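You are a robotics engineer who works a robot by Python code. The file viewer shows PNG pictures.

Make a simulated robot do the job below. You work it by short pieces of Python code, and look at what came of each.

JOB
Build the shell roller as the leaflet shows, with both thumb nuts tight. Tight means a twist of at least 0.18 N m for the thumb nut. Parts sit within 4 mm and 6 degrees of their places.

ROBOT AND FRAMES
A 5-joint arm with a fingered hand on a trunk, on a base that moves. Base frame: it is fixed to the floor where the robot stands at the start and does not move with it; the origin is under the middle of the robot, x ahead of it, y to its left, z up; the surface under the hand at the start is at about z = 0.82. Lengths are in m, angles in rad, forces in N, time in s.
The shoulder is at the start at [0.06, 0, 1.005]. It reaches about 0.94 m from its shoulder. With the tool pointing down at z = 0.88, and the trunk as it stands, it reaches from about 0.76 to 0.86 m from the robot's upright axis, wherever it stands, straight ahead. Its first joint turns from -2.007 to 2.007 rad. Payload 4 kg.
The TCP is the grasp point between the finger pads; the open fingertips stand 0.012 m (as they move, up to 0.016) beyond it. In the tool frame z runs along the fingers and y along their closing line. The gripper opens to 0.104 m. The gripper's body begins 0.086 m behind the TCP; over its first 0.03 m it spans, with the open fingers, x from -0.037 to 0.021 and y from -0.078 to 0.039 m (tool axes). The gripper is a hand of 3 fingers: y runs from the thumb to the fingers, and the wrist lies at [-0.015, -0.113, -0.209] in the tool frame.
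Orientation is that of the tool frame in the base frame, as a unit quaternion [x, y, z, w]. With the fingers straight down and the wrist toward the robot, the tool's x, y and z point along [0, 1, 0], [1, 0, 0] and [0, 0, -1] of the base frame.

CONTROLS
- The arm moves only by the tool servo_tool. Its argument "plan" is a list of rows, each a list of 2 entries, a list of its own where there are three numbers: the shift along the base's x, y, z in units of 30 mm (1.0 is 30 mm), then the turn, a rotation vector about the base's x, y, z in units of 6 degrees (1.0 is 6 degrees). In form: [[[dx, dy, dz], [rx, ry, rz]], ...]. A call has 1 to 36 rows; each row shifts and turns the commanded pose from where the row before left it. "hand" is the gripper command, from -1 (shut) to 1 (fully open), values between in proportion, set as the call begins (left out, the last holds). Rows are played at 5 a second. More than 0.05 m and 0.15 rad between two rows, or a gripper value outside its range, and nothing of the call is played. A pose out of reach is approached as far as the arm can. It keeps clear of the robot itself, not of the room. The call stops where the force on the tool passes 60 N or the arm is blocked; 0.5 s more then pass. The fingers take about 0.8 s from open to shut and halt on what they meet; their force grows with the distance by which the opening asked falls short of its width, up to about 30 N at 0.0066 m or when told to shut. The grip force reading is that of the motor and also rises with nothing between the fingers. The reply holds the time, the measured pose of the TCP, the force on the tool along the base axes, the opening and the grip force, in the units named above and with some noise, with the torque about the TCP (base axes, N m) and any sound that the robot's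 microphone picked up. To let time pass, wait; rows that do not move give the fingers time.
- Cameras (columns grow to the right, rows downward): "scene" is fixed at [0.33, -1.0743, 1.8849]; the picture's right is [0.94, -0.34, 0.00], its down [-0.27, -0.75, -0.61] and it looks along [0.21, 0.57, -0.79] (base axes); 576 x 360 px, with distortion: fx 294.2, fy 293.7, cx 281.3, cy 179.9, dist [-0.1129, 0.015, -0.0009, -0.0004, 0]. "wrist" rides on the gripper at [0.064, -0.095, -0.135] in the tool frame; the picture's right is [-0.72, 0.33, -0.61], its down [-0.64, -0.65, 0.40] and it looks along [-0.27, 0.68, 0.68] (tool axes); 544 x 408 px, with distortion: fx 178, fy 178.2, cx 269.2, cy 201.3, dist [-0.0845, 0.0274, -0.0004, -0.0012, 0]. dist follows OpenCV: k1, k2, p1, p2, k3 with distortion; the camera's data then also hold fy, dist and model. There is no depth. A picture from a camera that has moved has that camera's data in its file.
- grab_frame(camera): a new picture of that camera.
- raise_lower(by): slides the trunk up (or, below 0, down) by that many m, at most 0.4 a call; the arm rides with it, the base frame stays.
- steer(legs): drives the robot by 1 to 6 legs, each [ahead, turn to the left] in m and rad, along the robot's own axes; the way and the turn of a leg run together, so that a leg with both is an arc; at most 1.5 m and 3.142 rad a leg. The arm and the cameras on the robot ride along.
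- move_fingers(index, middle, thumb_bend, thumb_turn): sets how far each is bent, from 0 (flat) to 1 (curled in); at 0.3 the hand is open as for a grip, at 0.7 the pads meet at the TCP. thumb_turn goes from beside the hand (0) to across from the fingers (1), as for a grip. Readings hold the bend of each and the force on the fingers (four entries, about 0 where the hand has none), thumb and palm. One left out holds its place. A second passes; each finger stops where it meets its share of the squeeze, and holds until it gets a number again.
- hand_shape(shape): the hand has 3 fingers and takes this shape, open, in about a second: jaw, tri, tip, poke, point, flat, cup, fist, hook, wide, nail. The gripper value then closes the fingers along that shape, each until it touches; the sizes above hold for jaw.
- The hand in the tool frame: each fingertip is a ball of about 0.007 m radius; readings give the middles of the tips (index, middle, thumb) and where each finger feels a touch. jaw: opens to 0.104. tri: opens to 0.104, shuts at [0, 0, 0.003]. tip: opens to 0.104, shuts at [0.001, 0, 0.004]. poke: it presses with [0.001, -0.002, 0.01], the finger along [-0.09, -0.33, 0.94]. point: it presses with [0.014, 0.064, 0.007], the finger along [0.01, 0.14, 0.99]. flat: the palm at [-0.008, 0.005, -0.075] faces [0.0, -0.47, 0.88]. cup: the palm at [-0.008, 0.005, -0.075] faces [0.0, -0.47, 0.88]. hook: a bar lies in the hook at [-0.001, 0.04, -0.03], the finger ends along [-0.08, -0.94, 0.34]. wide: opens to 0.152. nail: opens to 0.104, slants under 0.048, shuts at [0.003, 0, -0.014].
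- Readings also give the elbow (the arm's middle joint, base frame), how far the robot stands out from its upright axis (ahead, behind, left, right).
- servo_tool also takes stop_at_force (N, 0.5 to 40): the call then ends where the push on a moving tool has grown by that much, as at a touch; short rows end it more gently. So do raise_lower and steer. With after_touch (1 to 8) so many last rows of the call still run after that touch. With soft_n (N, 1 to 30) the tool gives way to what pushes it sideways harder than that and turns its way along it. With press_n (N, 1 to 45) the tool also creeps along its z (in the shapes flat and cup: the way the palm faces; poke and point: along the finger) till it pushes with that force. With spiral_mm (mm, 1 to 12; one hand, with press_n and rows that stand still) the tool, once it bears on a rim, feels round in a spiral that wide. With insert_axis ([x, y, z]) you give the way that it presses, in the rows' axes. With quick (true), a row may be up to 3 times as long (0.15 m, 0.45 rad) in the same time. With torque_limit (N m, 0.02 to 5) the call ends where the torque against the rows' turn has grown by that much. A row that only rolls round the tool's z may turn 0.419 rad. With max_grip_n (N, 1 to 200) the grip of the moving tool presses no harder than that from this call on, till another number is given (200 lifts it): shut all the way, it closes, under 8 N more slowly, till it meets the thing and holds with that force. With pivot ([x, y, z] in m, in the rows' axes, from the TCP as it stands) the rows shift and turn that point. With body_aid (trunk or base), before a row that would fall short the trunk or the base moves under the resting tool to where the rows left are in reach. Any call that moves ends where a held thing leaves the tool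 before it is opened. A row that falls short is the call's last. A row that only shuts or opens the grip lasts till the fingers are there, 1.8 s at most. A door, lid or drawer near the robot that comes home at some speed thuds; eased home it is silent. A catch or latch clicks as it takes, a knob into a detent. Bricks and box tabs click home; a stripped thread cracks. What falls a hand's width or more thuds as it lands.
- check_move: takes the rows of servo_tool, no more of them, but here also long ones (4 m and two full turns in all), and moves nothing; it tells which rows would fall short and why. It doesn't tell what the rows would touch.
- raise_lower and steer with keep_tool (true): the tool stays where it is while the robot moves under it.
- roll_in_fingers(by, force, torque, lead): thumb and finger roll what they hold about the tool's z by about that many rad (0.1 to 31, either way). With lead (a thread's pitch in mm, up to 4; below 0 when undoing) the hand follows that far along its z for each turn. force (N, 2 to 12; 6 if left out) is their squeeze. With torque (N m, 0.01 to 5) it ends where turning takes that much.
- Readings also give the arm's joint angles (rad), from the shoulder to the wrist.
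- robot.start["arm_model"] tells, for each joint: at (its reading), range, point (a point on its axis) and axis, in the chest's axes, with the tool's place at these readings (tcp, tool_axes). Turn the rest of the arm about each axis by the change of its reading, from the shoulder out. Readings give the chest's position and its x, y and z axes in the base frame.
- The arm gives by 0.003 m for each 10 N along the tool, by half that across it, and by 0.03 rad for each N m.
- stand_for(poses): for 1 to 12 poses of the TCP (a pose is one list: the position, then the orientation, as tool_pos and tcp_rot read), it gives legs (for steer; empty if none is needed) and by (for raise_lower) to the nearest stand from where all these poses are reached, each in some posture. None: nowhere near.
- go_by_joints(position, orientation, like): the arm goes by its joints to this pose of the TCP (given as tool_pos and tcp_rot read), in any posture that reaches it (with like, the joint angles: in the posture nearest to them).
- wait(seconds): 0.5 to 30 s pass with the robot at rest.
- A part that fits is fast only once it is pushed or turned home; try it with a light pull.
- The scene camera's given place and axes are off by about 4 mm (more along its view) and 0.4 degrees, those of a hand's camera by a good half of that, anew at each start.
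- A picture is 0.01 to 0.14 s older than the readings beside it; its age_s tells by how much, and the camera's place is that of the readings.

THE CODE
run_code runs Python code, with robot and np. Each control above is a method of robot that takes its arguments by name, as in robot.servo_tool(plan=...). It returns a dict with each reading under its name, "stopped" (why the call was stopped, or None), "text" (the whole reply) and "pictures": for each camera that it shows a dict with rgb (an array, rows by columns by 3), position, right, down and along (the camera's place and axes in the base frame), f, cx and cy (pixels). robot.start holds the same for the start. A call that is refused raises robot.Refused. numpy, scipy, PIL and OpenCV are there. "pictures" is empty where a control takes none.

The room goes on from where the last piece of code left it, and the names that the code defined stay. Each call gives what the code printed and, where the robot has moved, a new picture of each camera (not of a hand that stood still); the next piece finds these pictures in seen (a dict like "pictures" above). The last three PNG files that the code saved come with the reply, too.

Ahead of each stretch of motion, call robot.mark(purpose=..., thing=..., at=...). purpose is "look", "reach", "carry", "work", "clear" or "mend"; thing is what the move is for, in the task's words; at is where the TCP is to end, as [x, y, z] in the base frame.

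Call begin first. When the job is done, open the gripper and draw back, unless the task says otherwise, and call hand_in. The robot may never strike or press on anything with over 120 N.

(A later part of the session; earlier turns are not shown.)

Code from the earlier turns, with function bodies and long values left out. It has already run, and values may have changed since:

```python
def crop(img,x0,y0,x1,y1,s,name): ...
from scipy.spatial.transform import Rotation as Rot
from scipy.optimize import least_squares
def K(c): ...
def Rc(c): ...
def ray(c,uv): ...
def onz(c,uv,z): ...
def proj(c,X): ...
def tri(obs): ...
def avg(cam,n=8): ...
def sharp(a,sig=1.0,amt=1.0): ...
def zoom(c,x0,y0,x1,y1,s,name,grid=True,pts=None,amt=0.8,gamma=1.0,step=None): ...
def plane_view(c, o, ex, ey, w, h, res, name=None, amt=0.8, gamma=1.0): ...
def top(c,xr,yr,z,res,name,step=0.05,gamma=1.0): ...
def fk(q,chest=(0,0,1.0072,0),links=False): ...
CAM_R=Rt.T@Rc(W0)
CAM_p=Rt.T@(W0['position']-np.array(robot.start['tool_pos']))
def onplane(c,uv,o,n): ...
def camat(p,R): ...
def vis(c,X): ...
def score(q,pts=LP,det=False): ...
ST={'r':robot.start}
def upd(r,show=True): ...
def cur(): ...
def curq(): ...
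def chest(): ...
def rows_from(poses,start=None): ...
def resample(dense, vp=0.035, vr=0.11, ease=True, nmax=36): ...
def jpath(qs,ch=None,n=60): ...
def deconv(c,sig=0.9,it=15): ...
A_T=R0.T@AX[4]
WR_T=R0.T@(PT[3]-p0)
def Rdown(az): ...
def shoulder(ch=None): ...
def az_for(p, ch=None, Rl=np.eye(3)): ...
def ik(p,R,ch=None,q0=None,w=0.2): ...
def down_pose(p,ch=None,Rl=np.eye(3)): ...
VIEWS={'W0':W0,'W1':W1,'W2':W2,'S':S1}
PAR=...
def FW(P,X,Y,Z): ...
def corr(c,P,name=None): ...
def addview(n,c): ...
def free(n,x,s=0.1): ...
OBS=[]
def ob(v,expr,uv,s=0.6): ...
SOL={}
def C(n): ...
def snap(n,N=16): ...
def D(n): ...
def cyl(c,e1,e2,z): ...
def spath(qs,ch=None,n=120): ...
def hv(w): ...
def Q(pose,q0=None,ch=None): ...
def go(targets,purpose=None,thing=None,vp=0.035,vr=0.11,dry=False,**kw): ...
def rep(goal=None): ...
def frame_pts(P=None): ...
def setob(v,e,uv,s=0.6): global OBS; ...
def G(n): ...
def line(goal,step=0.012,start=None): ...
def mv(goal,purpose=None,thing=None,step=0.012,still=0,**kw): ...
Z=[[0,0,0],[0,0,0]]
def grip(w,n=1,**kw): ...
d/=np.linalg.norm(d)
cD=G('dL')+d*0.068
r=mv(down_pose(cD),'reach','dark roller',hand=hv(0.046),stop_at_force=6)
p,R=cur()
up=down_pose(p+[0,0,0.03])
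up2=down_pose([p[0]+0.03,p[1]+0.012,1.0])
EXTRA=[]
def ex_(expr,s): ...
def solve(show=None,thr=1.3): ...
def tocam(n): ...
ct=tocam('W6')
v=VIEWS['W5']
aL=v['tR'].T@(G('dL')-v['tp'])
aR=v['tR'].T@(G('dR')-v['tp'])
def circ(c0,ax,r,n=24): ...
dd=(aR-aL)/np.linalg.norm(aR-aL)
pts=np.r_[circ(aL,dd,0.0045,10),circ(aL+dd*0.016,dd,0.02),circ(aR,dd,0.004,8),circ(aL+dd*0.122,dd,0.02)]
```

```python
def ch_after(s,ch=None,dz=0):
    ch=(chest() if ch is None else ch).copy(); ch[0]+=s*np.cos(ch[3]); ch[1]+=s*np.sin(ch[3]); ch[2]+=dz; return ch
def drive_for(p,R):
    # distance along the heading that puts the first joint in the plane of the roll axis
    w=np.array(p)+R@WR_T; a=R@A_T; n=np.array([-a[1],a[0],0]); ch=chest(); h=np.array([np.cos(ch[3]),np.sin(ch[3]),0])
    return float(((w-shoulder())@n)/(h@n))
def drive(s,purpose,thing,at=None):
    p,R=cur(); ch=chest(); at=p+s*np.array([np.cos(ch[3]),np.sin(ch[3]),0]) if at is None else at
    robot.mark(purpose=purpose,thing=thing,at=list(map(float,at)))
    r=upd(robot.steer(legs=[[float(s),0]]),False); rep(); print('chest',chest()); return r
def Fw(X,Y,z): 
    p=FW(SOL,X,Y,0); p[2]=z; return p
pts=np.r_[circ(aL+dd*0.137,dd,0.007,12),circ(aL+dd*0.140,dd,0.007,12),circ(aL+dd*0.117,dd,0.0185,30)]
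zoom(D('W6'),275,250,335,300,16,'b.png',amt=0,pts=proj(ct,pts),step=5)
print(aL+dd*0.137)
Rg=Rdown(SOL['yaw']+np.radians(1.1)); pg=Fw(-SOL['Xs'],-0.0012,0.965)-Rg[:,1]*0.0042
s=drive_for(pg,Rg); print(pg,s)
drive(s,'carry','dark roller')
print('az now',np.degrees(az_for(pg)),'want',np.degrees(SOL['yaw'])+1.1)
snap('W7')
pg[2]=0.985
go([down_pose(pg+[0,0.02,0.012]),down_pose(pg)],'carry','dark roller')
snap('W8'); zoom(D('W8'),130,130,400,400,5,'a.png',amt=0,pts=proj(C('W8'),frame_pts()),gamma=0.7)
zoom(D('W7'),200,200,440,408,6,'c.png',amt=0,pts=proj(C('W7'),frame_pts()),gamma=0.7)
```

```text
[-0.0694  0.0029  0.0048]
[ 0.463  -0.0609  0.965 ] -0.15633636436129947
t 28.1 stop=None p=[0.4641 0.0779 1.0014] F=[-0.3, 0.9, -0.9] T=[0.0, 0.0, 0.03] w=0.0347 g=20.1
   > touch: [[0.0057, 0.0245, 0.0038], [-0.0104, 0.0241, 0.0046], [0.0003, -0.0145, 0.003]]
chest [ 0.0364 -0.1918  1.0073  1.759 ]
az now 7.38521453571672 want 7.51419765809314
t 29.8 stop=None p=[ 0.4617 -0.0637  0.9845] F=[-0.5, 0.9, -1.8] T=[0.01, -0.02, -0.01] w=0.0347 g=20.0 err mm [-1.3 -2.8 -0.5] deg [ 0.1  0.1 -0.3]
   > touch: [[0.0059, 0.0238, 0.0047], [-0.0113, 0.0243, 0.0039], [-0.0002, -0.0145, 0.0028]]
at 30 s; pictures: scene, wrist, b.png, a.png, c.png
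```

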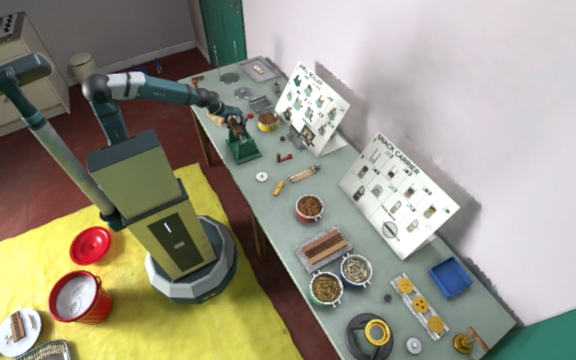

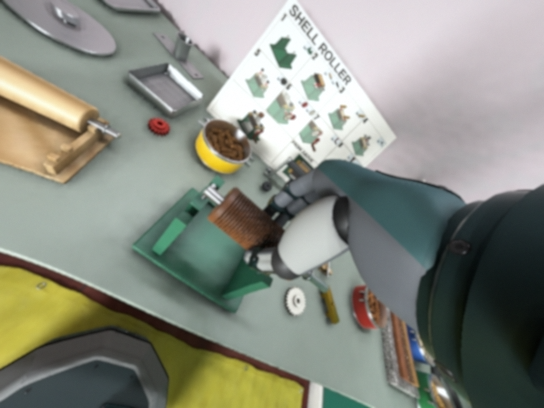

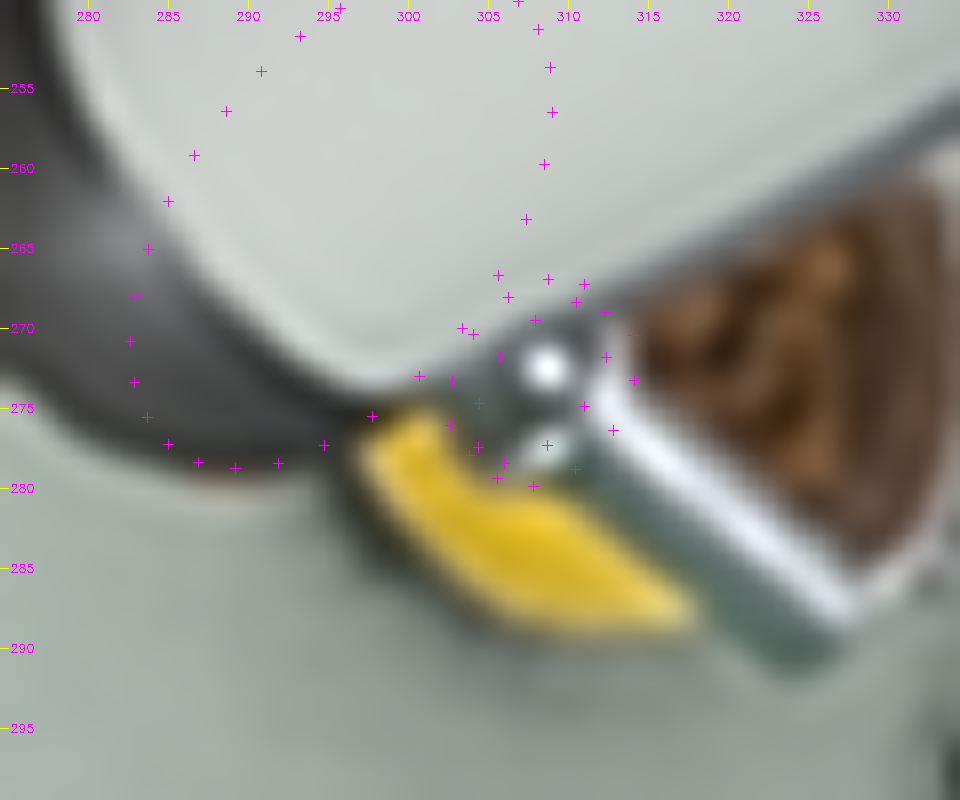

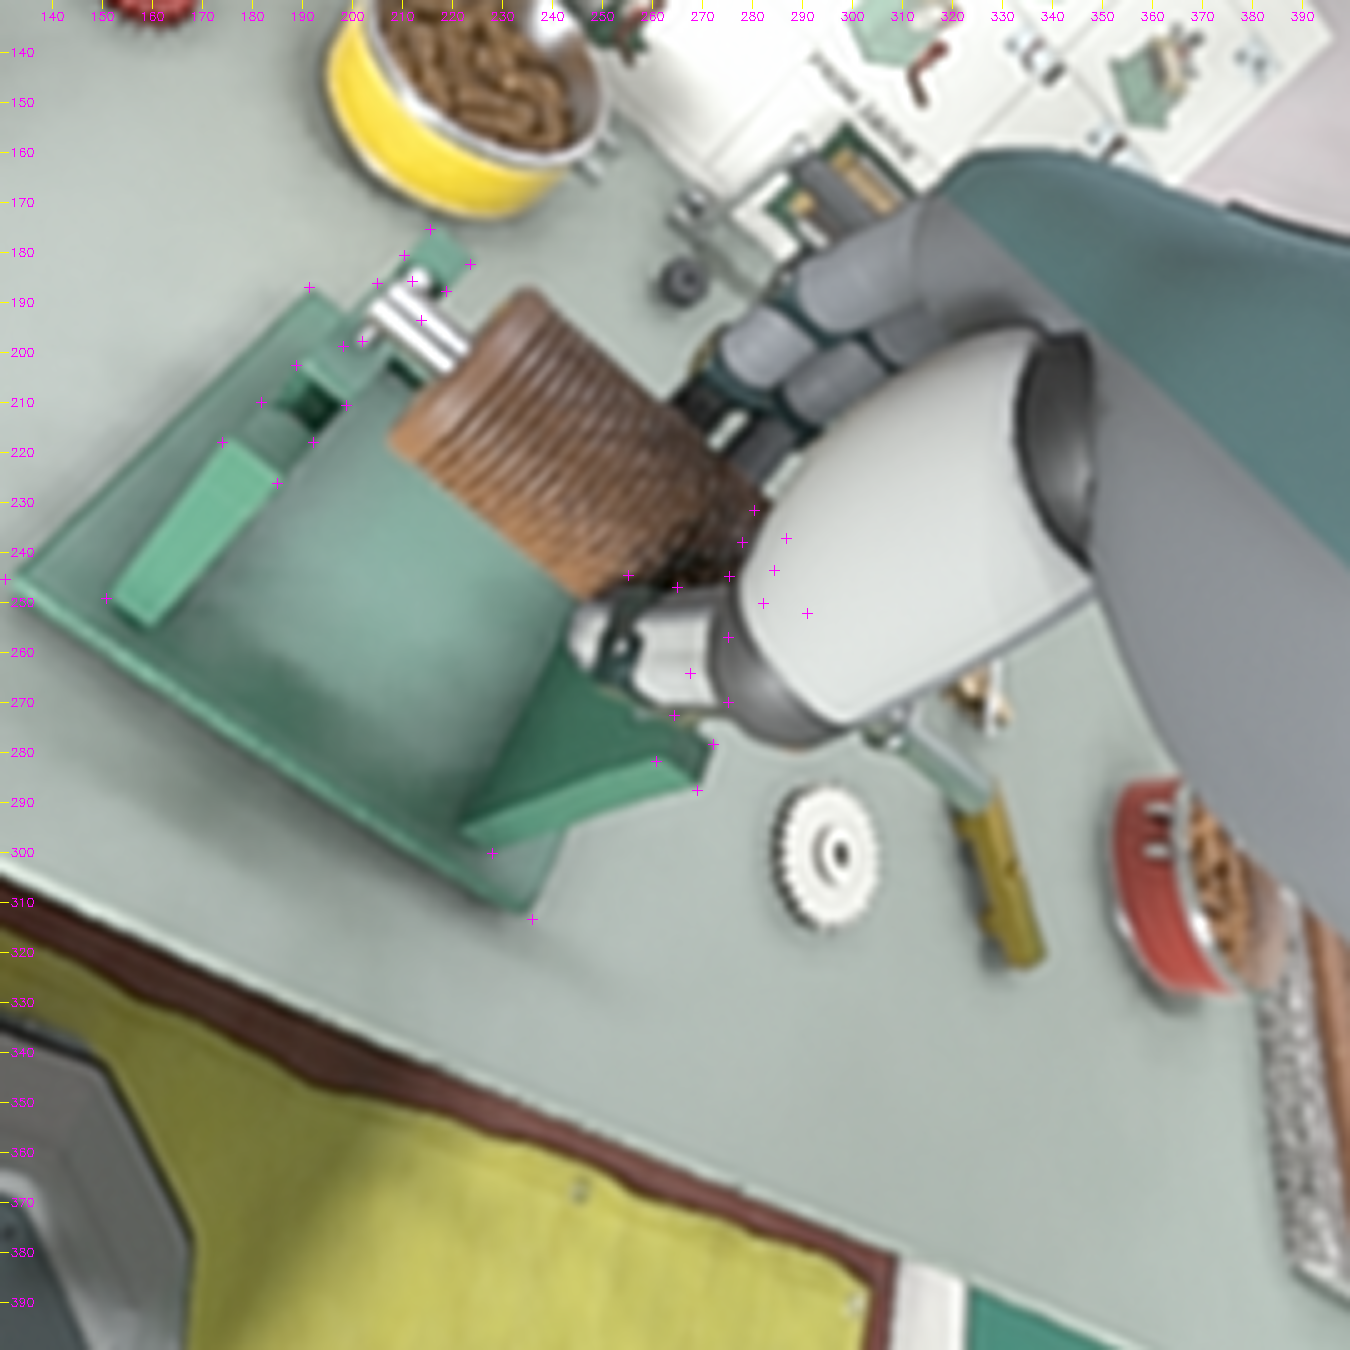

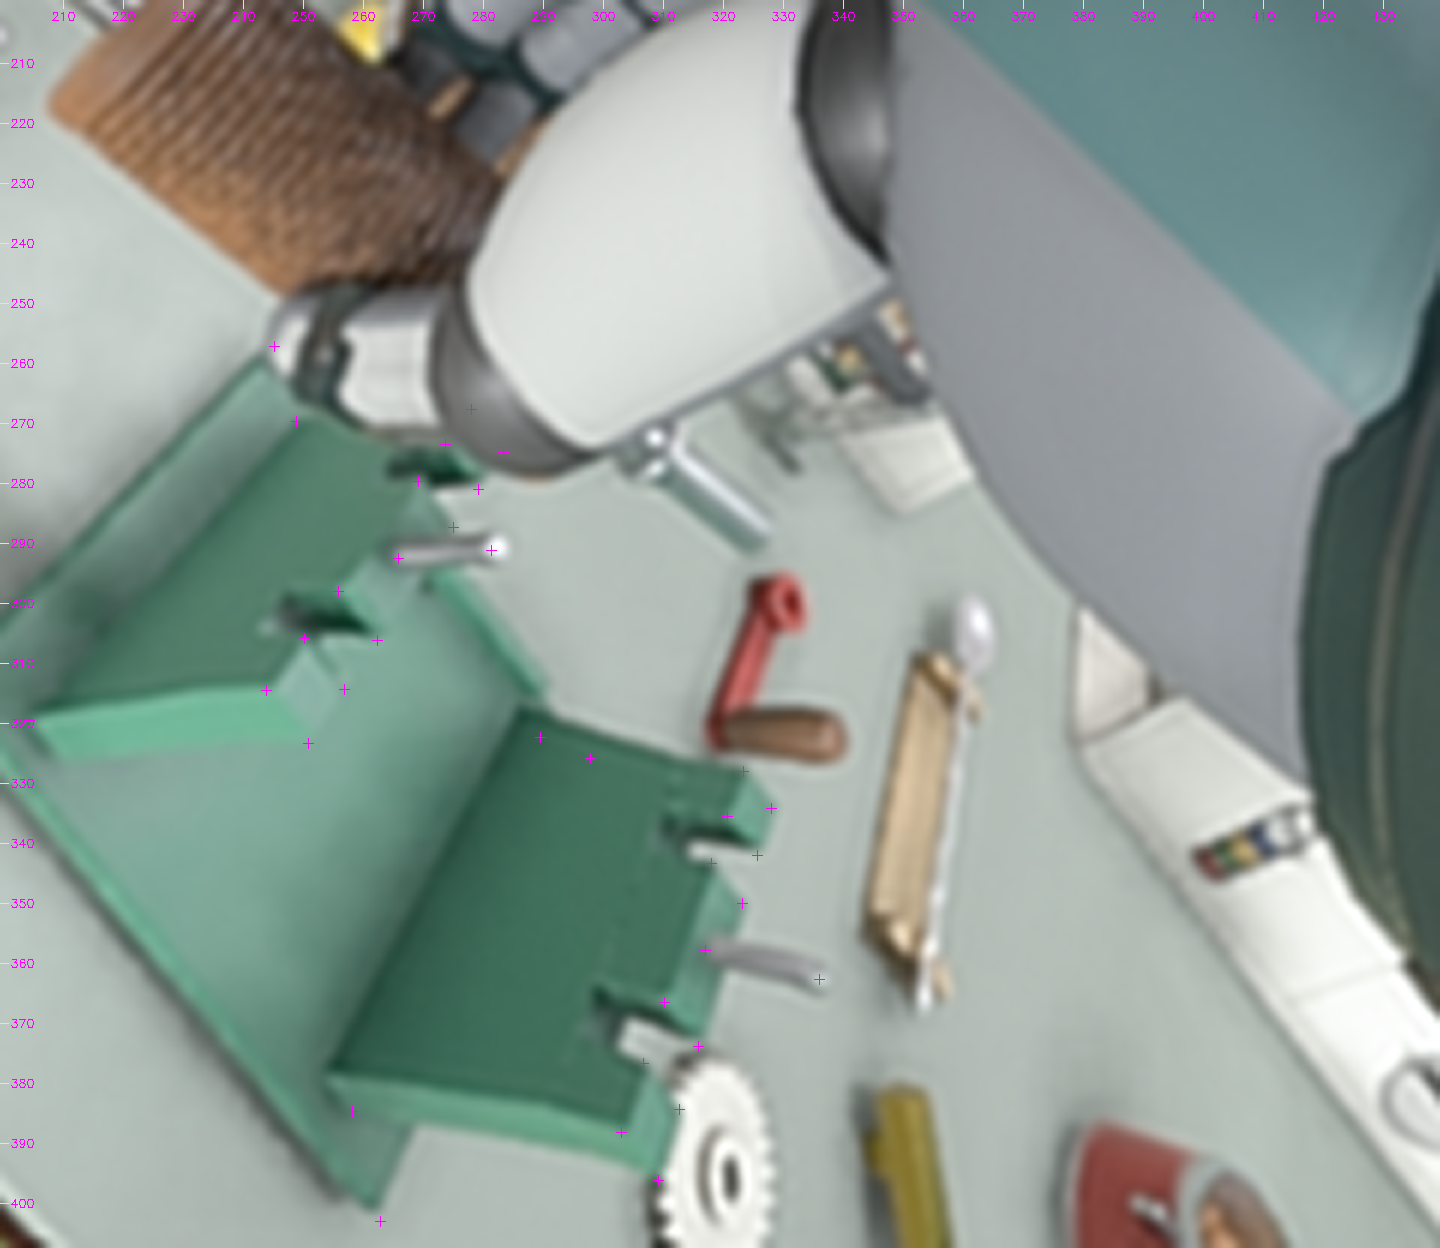

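```python
for e,uv in [('F(0,(Yi+Yo)/2,Hs)',(282.3,290.8)),('F(0,(Yi+Yo)/2,H)',(266.5,292.2)),('F(0,-(Yi+Yo)/2,Hs)',(336.5,362.8)),('F(0,-(Yi+Yo)/2,H)',(318.2,357.5)),('F(Xt,-Yi,H)',(324,327)),('F(Xt,-Yo,H)',(328.3,333.3)),('F(-Xt,-Yi,H)',(304.5,387)),('F(-Xt,-Yo,H)',(310,394.5)),('F(-Xb,-Yi,tb)',(253.7,377.8)),('F(Xb,-Yi,tb)',(286.2,317.3)),('F(-Xt,Yo,H)',(244.8,313.7)),('F(-Xt,Yi,H)',(252,322.5)),('F(-Xb,Yo,tb)',(204.5,318.7))]: setob('W7',e,uv)
for e,uv in [('F(Xt,Yo,H)',(216.9,175.1)),('F(Xt,Yi,H)',(224.1,182.1)),('F(-Xt,Yo,H)',(175.1,217.1)),('F(-Xt,Yi,H)',(185.9,225.5)),('F(-Xb,Yo,tb)',(151.5,249.1)),('F(-Xb,Yi,tb)',(159.9,255.5)),('F(-Xt,-Yi,H)',(261.5,281.1)),('F(-Xt,-Yo,H)',(269.5,286.5)),('F(-Xb,-Yi,tb)',(221.9,295.5)),('F(0,(Yi+Yo)/2,Hs)',(213.1,185.1)),('G("n1")',(266.5,185.7))]: setob('W8',e,uv)
free('wg',(0.52,-0.255,0.835)); ob('W8','G("wg")',(297.9,300.5)); ob('W7','G("wg")',(321.2,396.2)); ob('W0','G("wg")',(227.3,201.3))
solve(['wg','n1'])
Rg=Rdown(SOL['yaw']+np.radians(1.1)); pg=Fw(-SOL['Xs'],-0.0008,0.945)-Rg[:,1]*0.0042
print(pg,np.degrees(az_for(pg)),np.degrees(SOL['yaw']))
def toF(p):
    c,s=np.cos(SOL['yaw']),np.sin(SOL['yaw']); d=np.array(p)-[SOL['fx'],SOL['fy'],0]; return np.stack([c*d[...,0]+s*d[...,1],-s*d[...,0]+c*d[...,1],d[...,2]],-1)
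r=mv(down_pose(pg),'carry','dark roller',step=0.015)
snap('W9'); v=VIEWS['W9']; ct=tocam('W9')
print('ends in frame',toF(v['tp']+np.array([[0.068,0.0051,0.0049],[-0.0694,0.0027,0.0049]])@v['tR'].T))
zoom(D('W9'),150,130,350,330,6,'a.png',amt=0,pts=proj(C('W9'),frame_pts()),gamma=0.7)
```

```text
rms 0.43 extra [-0.6  0.2  0.1  0.2]
   W2 F(Xb,-Yi,tb) [-1.4 -0.7]
   W4 F(-Xt,Yi,H) [-1.2 -0.8]
   W4 F(-Xs+ws/2,Yo,Hb) [ 0.1 -1.9]
fx=0.4887(0.8), fy=-0.0565(0.6), yaw=0.1135(2.2), zt=0.8238(2.6), Yi=0.0542(0.2), Yo=0.0677(0.2), H=0.1046(2.5), Xs=0.0216(0.2), Hs=0.1352(2.6), hx=0.0003(0.5), hrx=0.0047(2.0), hy=0.0017(0.5), hry=0.0000(1.6), hz=0.0055(0.9), hrz=-0.0018(1.3), n1_x=0.6957(1.9), n1_y=-0.0614(1.2), n1_z=0.8309(1.8), Hb=0.0831(2.6), wg_x=0.5239(2.0), wg_y=-0.2608(2.8), wg_z=0.8321(3.2)
[ 0.4632 -0.0603  0.945 ] 7.517035226312281 6.504951040645717
t 30.9 stop=None p=[ 0.4637 -0.0592  0.9468] F=[0.3, 1.4, -0.2] T=[-0.04, -0.04, -0.02] w=0.0347 g=20.7 err mm [0.5 1.1 1.8] deg [-0.1  0.1  0.2]
   > touch: [[0.0055, 0.0237, 0.0036], [-0.0111, 0.0234, 0.0038], [-0.0015, -0.0159, 0.004]]
ends in frame [[-0.0218  0.0663  0.9415]
 [-0.0214 -0.0711  0.9413]]
at 31 s; pictures: scene, wrist, a.png
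```

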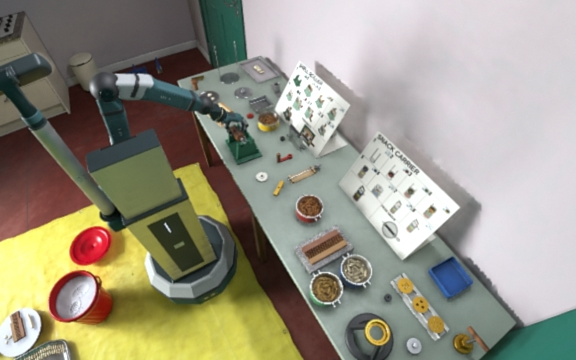

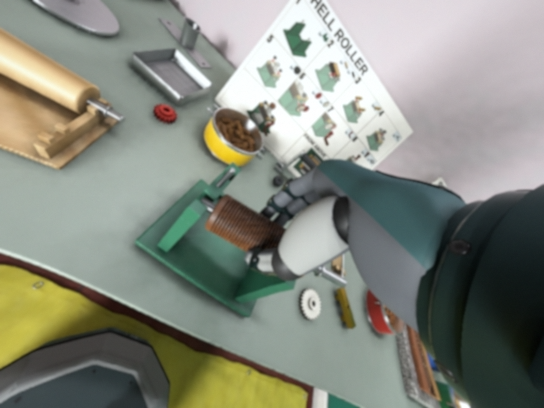

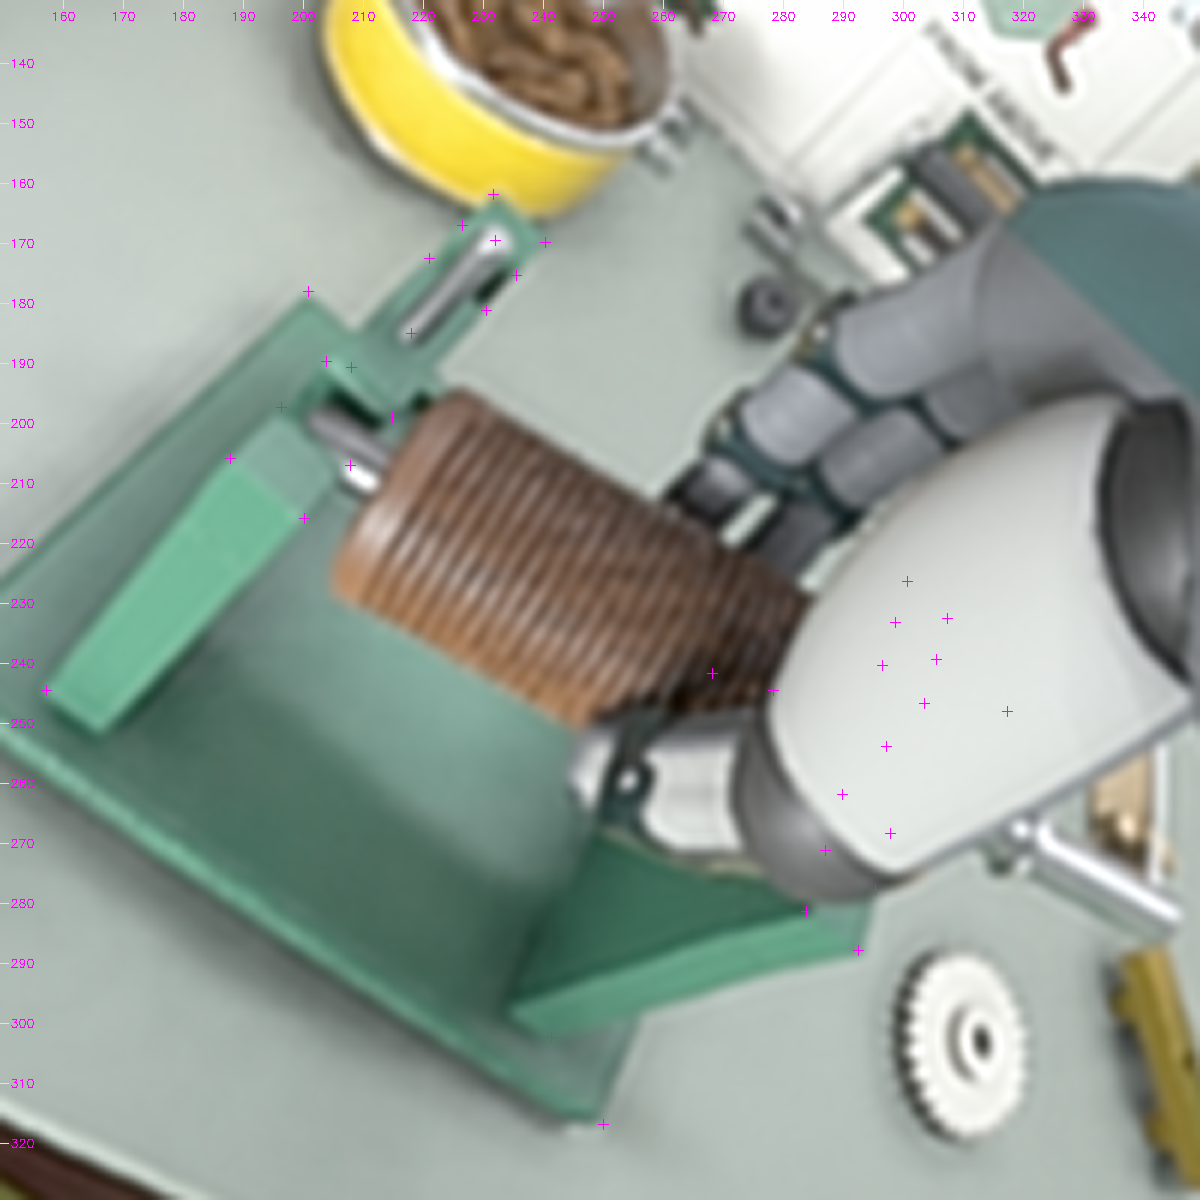

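```python
ct=tocam('W9'); v=VIEWS['W9']
def rollerpose(x):
    c0=np.array([x[0],x[1],x[2]]); d=np.array([np.cos(x[3])*np.cos(x[4]),np.sin(x[4]),np.sin(x[3])*np.cos(x[4])]); return c0,d
def f(x):
    c0,d=rollerpose(x)
    o=proj(ct,[c0+d*0.068,c0-d*0.1045])-np.array([[201,201],[344.5,284]])
    e=[]
    for uv in [(226,194),(262,212),(284,228),(205,228),(246,251)]:
        rr=ray(ct,uv)[0]; n=np.cross(rr,d); n/=np.linalg.norm(n); e.append((abs((c0-ct['position'])@n)-0.0185)/0.0007)
    return np.r_[o[0]/2,o[1]/0.7,e,(x[:3]-[0,0.004,0.005])/[0.002,0.001,0.003]]
r=least_squares(f,[0,0.004,0.005,0.2,0]); c0,d=rollerpose(r.x); print(r.x,np.degrees(r.x[3:]),r.fun.round(1))
print(toF(v['tp']+np.array([c0+d*0.068,c0+d*0.0505,c0-d*0.0495,c0-d*0.0694,c0-d*0.1045])@v['tR'].T))
pts=np.r_[circ(c0+d*0.068,d,0.0045,10),circ(c0+d*0.0505,d,0.0185),circ(c0-d*0.0495,d,0.0185),circ(c0-d*0.0694,d,0.007,10),circ(c0-d*0.1045,d,0.004,8)]
zoom(D('W9'),180,160,360,310,8,'a.png',amt=0,pts=proj(ct,pts),gamma=0.7)
S3=avg('scene',20); zoom(deconv(S3,0.7,15),210,95,275,170,15,'b.png',amt=0,gamma=0.7)
print(upd(robot.wait(seconds=0.5),False)['text'])
```

```text
[-0.0012  0.0026  0.0047  0.2367 -0.0228] [13.5629 -1.3044] [-0.3 -0.1  0.3 -0.7 -1.   3.2 -0.3  1.2  0.9 -0.6 -1.4 -0.1]
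[[-0.0259  0.0631  0.9257]
 [-0.0251  0.0461  0.9298]
 [-0.0208 -0.051   0.9531]
 [-0.02   -0.0704  0.9577]
 [-0.0185 -0.1045  0.9659]]
t: 31.4
tool_pos: [0.4637, -0.0591, 0.9467]
tcp_rot: [0.658, 0.753, -0.001, 0.0]
wrist_force: [0.7, 0.7, 0.4]
mean force: [0.25, 0.92, -0.07]
torque: [-0.06, 0.02, 0.03]
gripper_width: 0.0348
gripper_force: 19.8
shape: jaw
bend: [0.55, 0.54, 0.59, 1.0]
finger forces: [10.2, 7.3, 0.0, 0.0, 16.4, 0.0]
fingertips: [[0.0058, 0.0274, 0.0041], [-0.0111, 0.0274, 0.0037], [-0.0007, -0.0213, 0.0024]]
touch: [[0.0056, 0.0233, 0.0037], [-0.0108, 0.0226, 0.0042], [-0.0011, -0.0155, 0.004]]
joint angles: [1.627, -0.017, 0.0, 2.262, 0.0, 0.253, -0.002]
elbow: [0.0551, -0.1291, 1.3457]
trunk travel left (down, up): [-0.518, 0.472]
robot x, y, heading: [0.0377, -0.1914, 1.758]
stands out: [0.286, 0.286, 0.326, 0.509]
chest position: [0.036, -0.1923, 1.0077]
chest axes: [[-0.187, 0.9824, -0.0001], [-0.9824, -0.187, 0.0001], [0.0001, 0.0001, 1.0]]
at 31 s; pictures: scene, wrist, a.png, b.png
```

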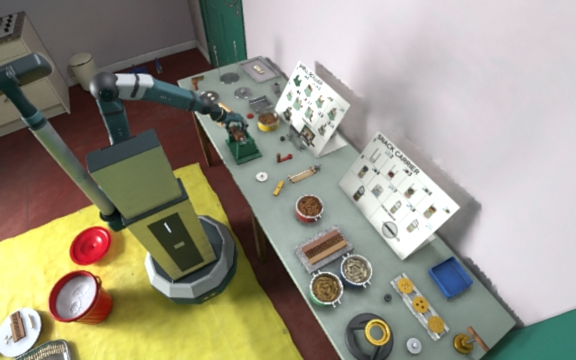

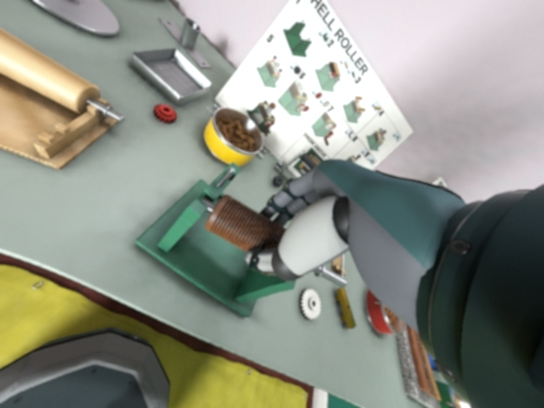

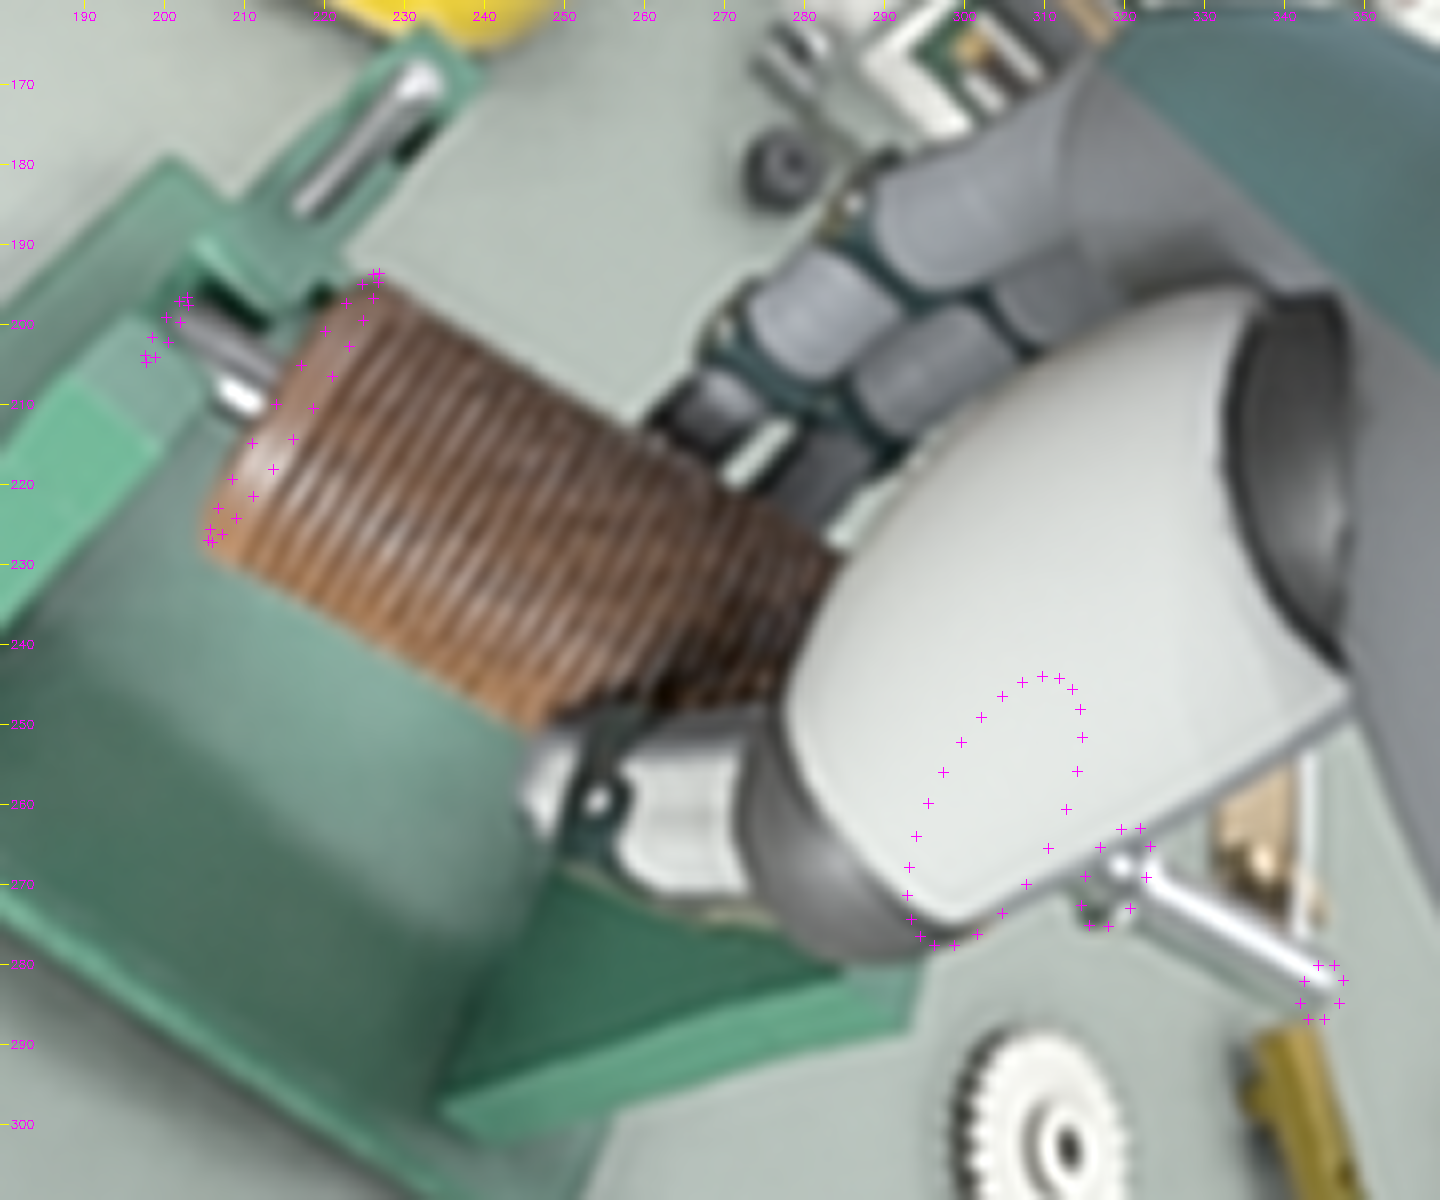

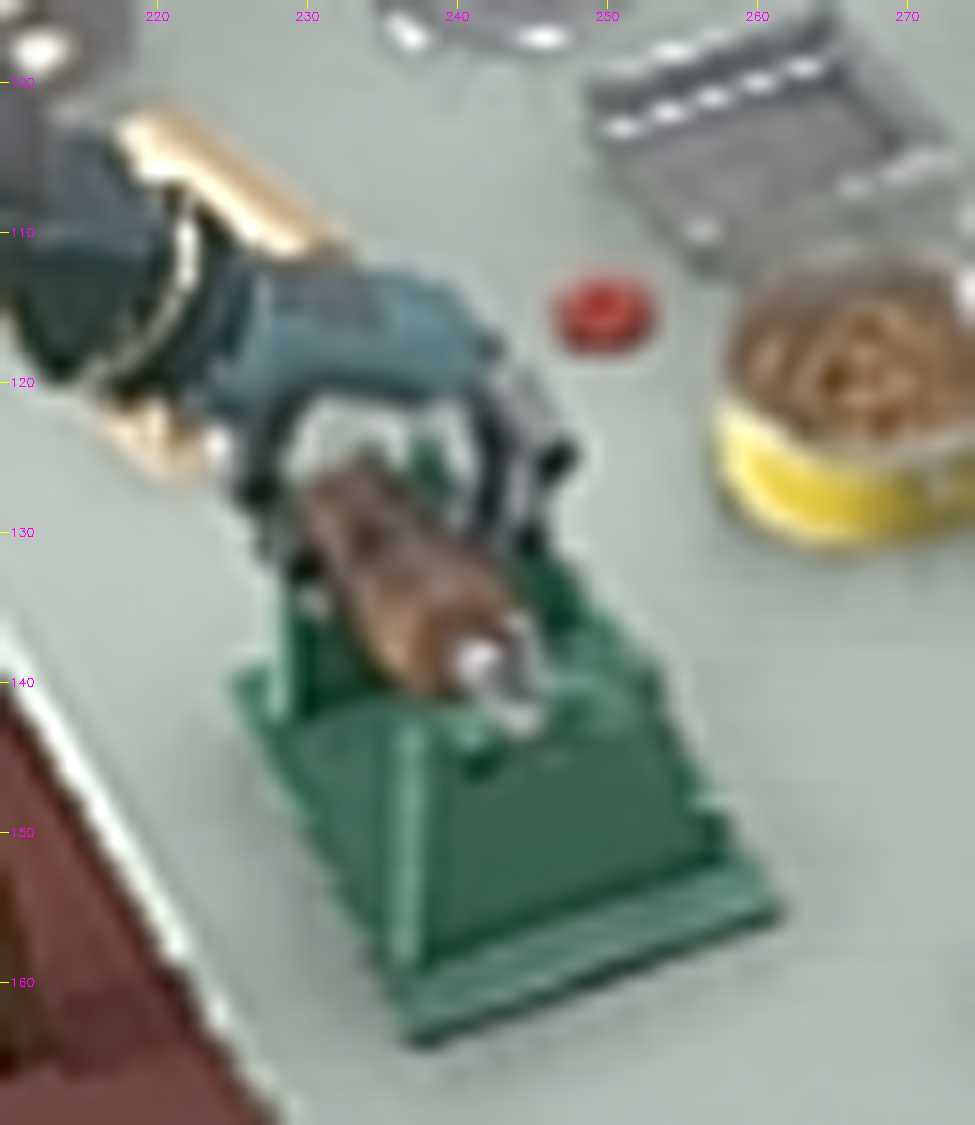

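```python
def refit_tool():
    global CAM_p,CAM_R
    Ps=[];Rs=[]
    for n,v in VIEWS.items():
        if 'st' in v:
            R=Rot.from_quat(v['st']['tcp_rot']).as_matrix(); Rs.append(R.T@Rc(v))
    CAM_R=Rot.from_matrix(Rs).mean().as_matrix()
    for n,v in VIEWS.items():
        if 'st' in v: Ps.append((Rc(v)@CAM_R.T).T@(v['position']-np.array(v['st']['tool_pos'])))
    CAM_p=np.mean(Ps,0); print(CAM_p,np.std(Ps,0),CAM_R)
    for n,v in VIEWS.items():
        if n[0]=='W': v['tR']=Rc(v)@CAM_R.T; v['tp']=v['position']-v['tR']@CAM_p
refit_tool()
def Fv(X,Y,z=0): 
    c,s=np.cos(SOL['yaw']),np.sin(SOL['yaw']); return np.array([c*X-s*Y,s*X+c*Y,z])
p,R=cur()
r=mv([down_pose(p+Fv(0.0008,0.0048,0.0005)),down_pose(p+Fv(0.0008,0.0048,-0.008))],'mend','dark roller',step=0.004,stop_at_force=3)
def fitroller(n,L,Rr,edges,x0):
    ct=tocam(n); v=VIEWS[n]
    def f(x):
        c0,d=rollerpose(x); o=proj(ct,[c0+d*0.068,c0-d*0.1045])-np.array([L,Rr]); return np.r_[o[0]/2,o[1]/0.7,(x[:3]-x0)/[0.002,0.001,0.002]]
snap('W10'); print(toF(cur()[0]))
zoom(D('W10'),180,150,370,310,7,'a.png',amt=0,gamma=0.7)
```

```text
[ 0.0638 -0.0949 -0.1355] [0.0008 0.0007 0.0005] [[-0.7189 -0.641  -0.2689]
 [ 0.3265 -0.6528  0.6835]
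 [-0.6137  0.4036  0.6786]]
t 32.9 stop=stopped in row 5: the force on the tool changed by as much as was asked; the commanded pose now lies on the row's line, as far along as the tool got p=[ 0.465  -0.0536  0.9455] F=[-0.6, -1.0, -1.1] T=[-0.02, 0.0, -0.01] w=0.0330 g=19.9 err mm [1.  0.6 6.8] deg [-0.   0.2  0.1]
   > touch: [[0.0069, 0.0223, 0.0037], [-0.011, 0.023, 0.004], [-0.002, -0.0158, 0.004]]
   > stopped in row 5: the force on the tool changed by as much as was asked; the commanded pose now lies on the row's line, as far along as the tool got
[-0.0232  0.0056  0.9455]
at 33 s; pictures: scene, wrist, a.png
```

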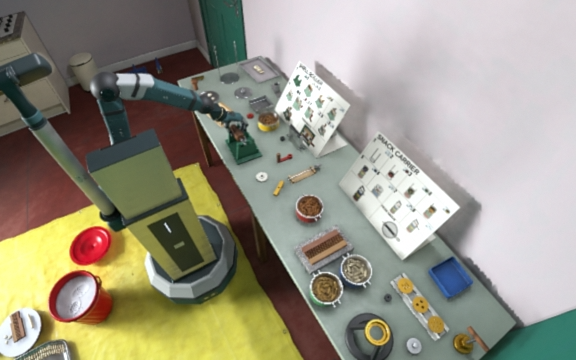

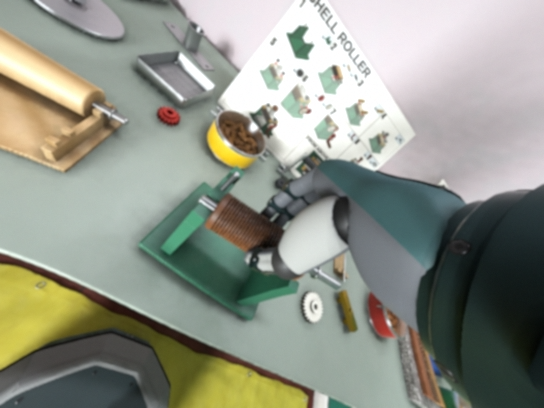

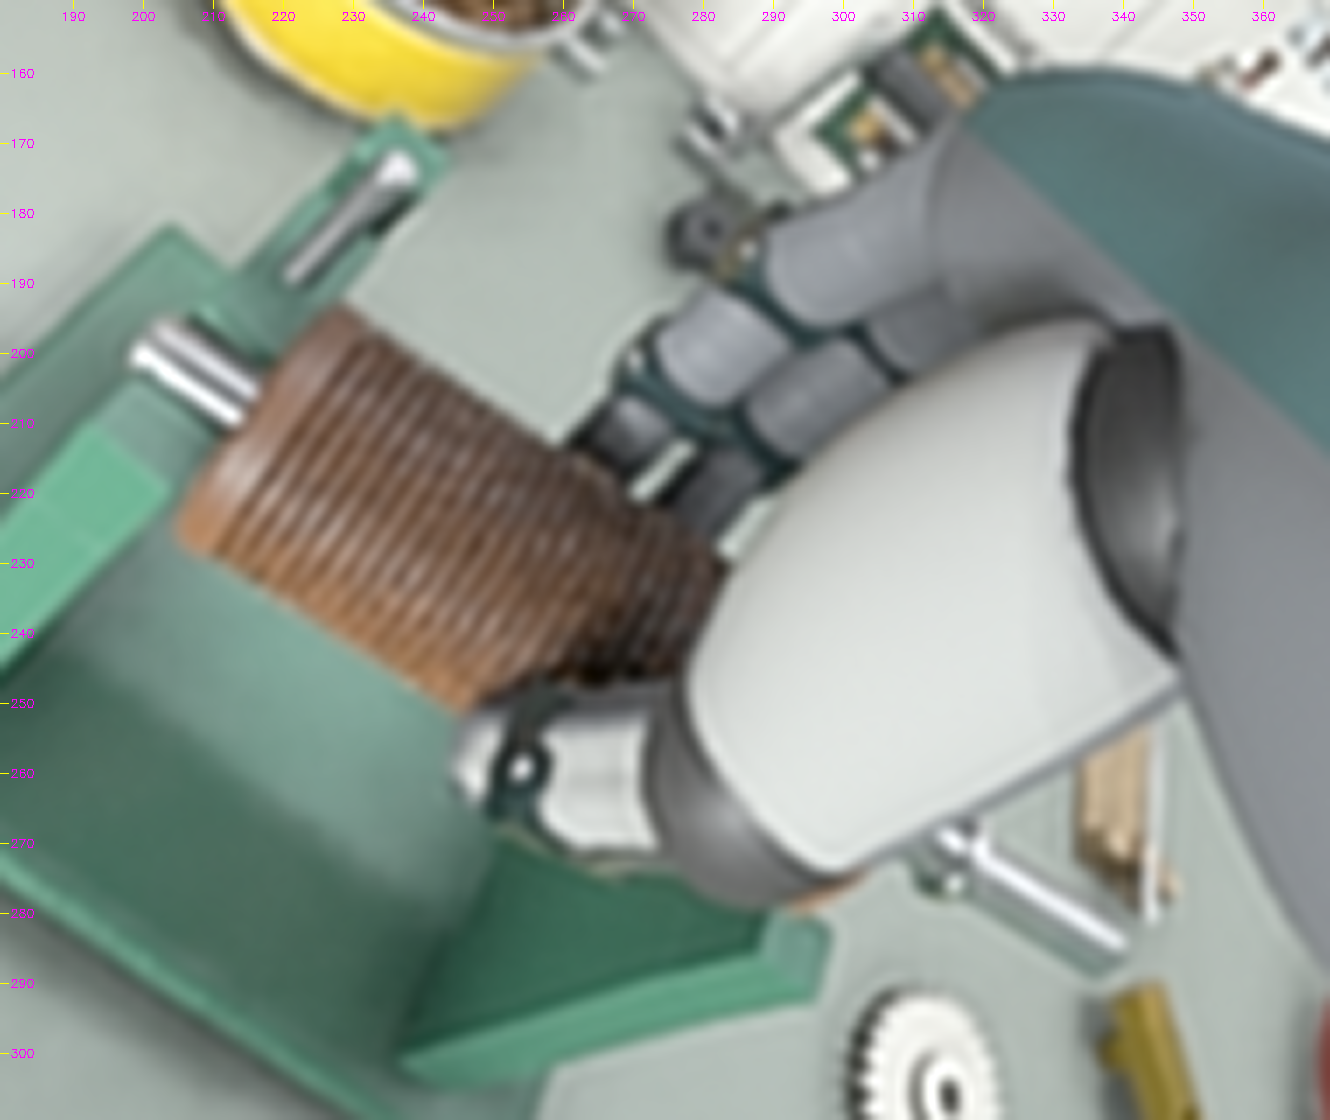

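```python
solve()
def fitroller(n,L,Rr,edges,x0=(0,0.0035,0.005)):
    ct=tocam(n); v=VIEWS[n]
    def f(x):
        c0,d=rollerpose(x)
        o=proj(ct,[c0+d*0.0665,c0-d*0.106])-np.array([L,Rr]); e=[]
        for uv in edges:
            rr=ray(ct,uv)[0]; nn=np.cross(rr,d); nn/=np.linalg.norm(nn); e.append((abs((c0-ct['position'])@nn)-0.0188)/0.0007)
        return np.r_[o[0]/0.7,o[1]/0.7,e,(x[:3]-x0)/[0.003,0.001,0.003]]
    r=least_squares(f,list(x0)+[0.1,0]); c0,d=rollerpose(r.x); print(r.x,np.degrees(r.x[3:]),r.fun.round(1))
    print(toF(v['tp']+np.array([c0+d*k for k in (0.0665,0.049,-0.052,-0.071,-0.106)])@v['tR'].T))
    return c0,d,proj(ct,np.r_[circ(c0+d*0.0665,d,0.0045,10),circ(c0+d*0.049,d,0.0188),circ(c0-d*0.052,d,0.0188),circ(c0-d*0.071,d,0.007,10),circ(c0-d*0.106,d,0.004,8)])
c0,d,pts=fitroller('W10',(201,197.3),(338,286.8),[(228,192.3),(262,215),(205,226),(246,251.5)])
zoom(D('W10'),180,150,370,310,7,'a.png',amt=0,gamma=0.7,pts=np.r_[pts,proj(C('W10'),frame_pts())])
```

```text
rms 0.43 extra [-0.5  0.2  0.1  0.2]
   W2 F(Xb,-Yi,tb) [-1.4 -0.7]
   W4 F(-Xt,Yi,H) [-1.2 -0.8]
   W4 F(-Xs+ws/2,Yo,Hb) [ 0.1 -1.9]
fx=0.4892(0.8), fy=-0.0557(0.6), yaw=0.1151(2.2), zt=0.8236(2.6), Yi=0.0542(0.2), Yo=0.0678(0.2), H=0.1045(2.5), Xs=0.0216(0.2), Hs=0.1352(2.6), hx=-0.0002(0.5), hrx=0.0058(2.0), hy=0.0011(0.5), hry=-0.0007(1.6), hz=0.0055(0.9), hrz=-0.0029(1.2), Hb=0.0831(2.6)
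[ 0.0007  0.0027  0.0073  0.173  -0.0003] [ 9.9144 -0.0179] [-0.3  0.7 -0.  -0.1 -0.3  0.1  0.9  0.2  0.2 -0.8  0.8]
[[-0.0246  0.0702  0.9263]
 [-0.0241  0.053   0.9294]
 [-0.0213 -0.0465  0.9468]
 [-0.0207 -0.0652  0.9501]
 [-0.0198 -0.0996  0.9561]]
at 33 s; pictures: a.png
```

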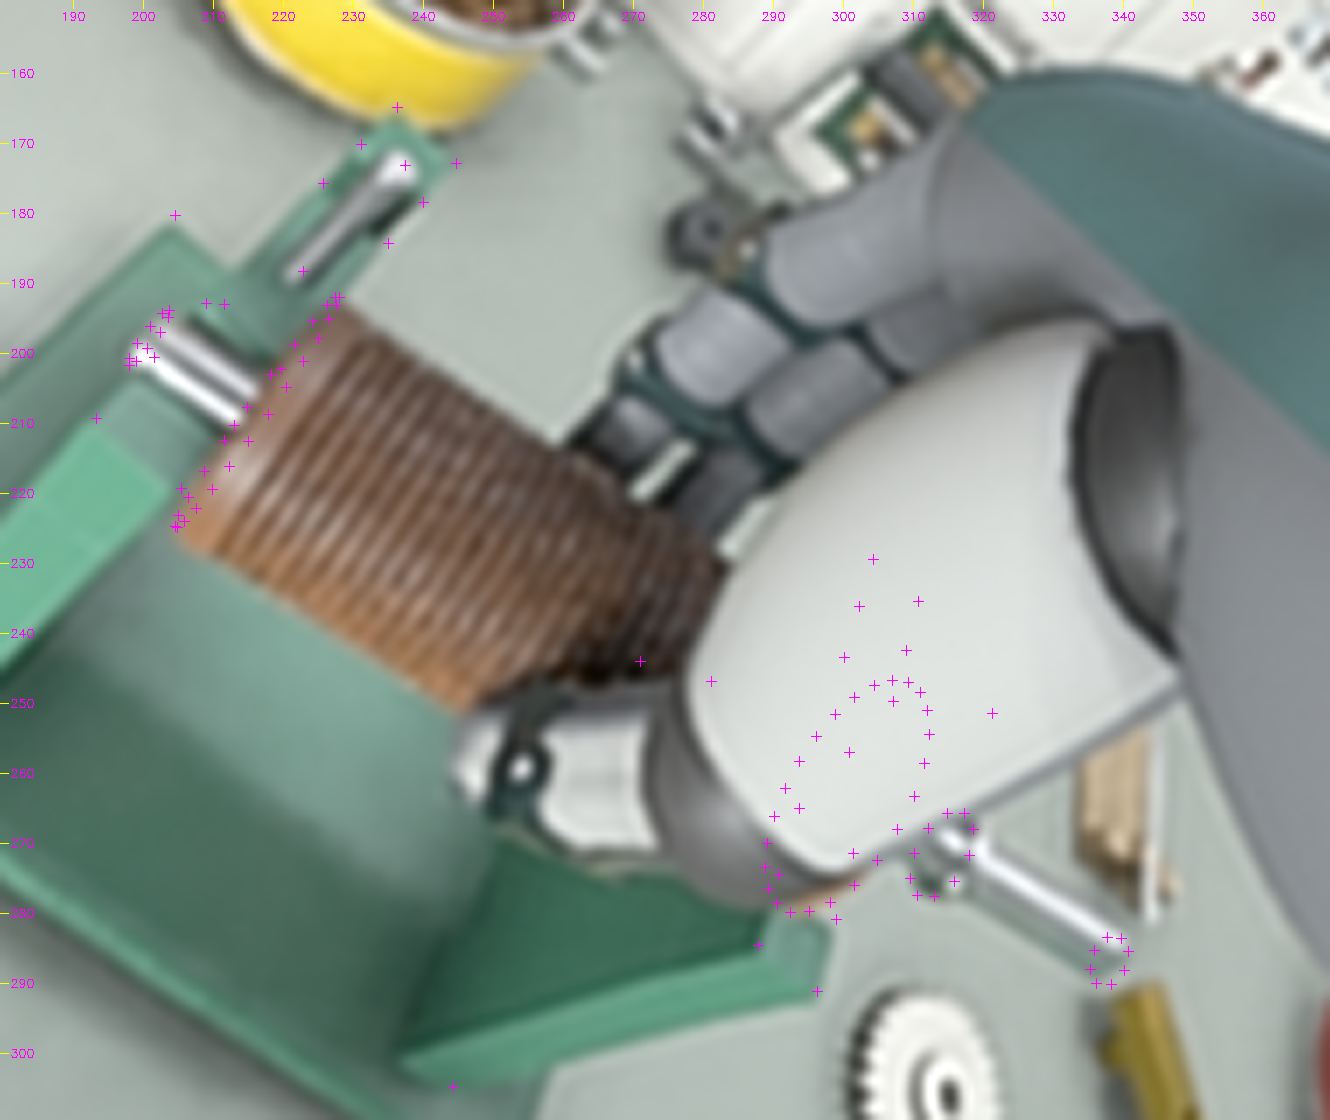

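```python
p,R=cur()
r=mv([down_pose(p+Fv(0.001,-0.002,-0.001)),down_pose(p+Fv(0.0012,-0.0025,-0.016))],'carry','dark roller',step=0.005,stop_at_force=5)
snap('W11'); print(toF(cur()[0]))
zoom(D('W11'),180,140,370,310,7,'a.png',amt=0,gamma=0.7)
```

```text
t 34.3 stop=stopped in row 5: the force on the tool changed by as much as was asked; the commanded pose now lies on the row's line, as far along as the tool got p=[ 0.465  -0.0545  0.9383] F=[-3.0, -2.3, -1.3] T=[0.03, 0.08, 0.06] w=0.0329 g=20.0 err mm [-1.5  1.4  8.8] deg [-0.2 -0.2  0.4]
   > touch: [[0.0057, 0.0224, 0.0039], [-0.0116, 0.0236, 0.0044], [-0.0012, -0.016, 0.0041]]
   > stopped in row 5: the force on the tool changed by as much as was asked; the commanded pose now lies on the row's line, as far along as the tool got
[-0.0239  0.004   0.9383]
at 34 s; pictures: scene, wrist, a.png
```

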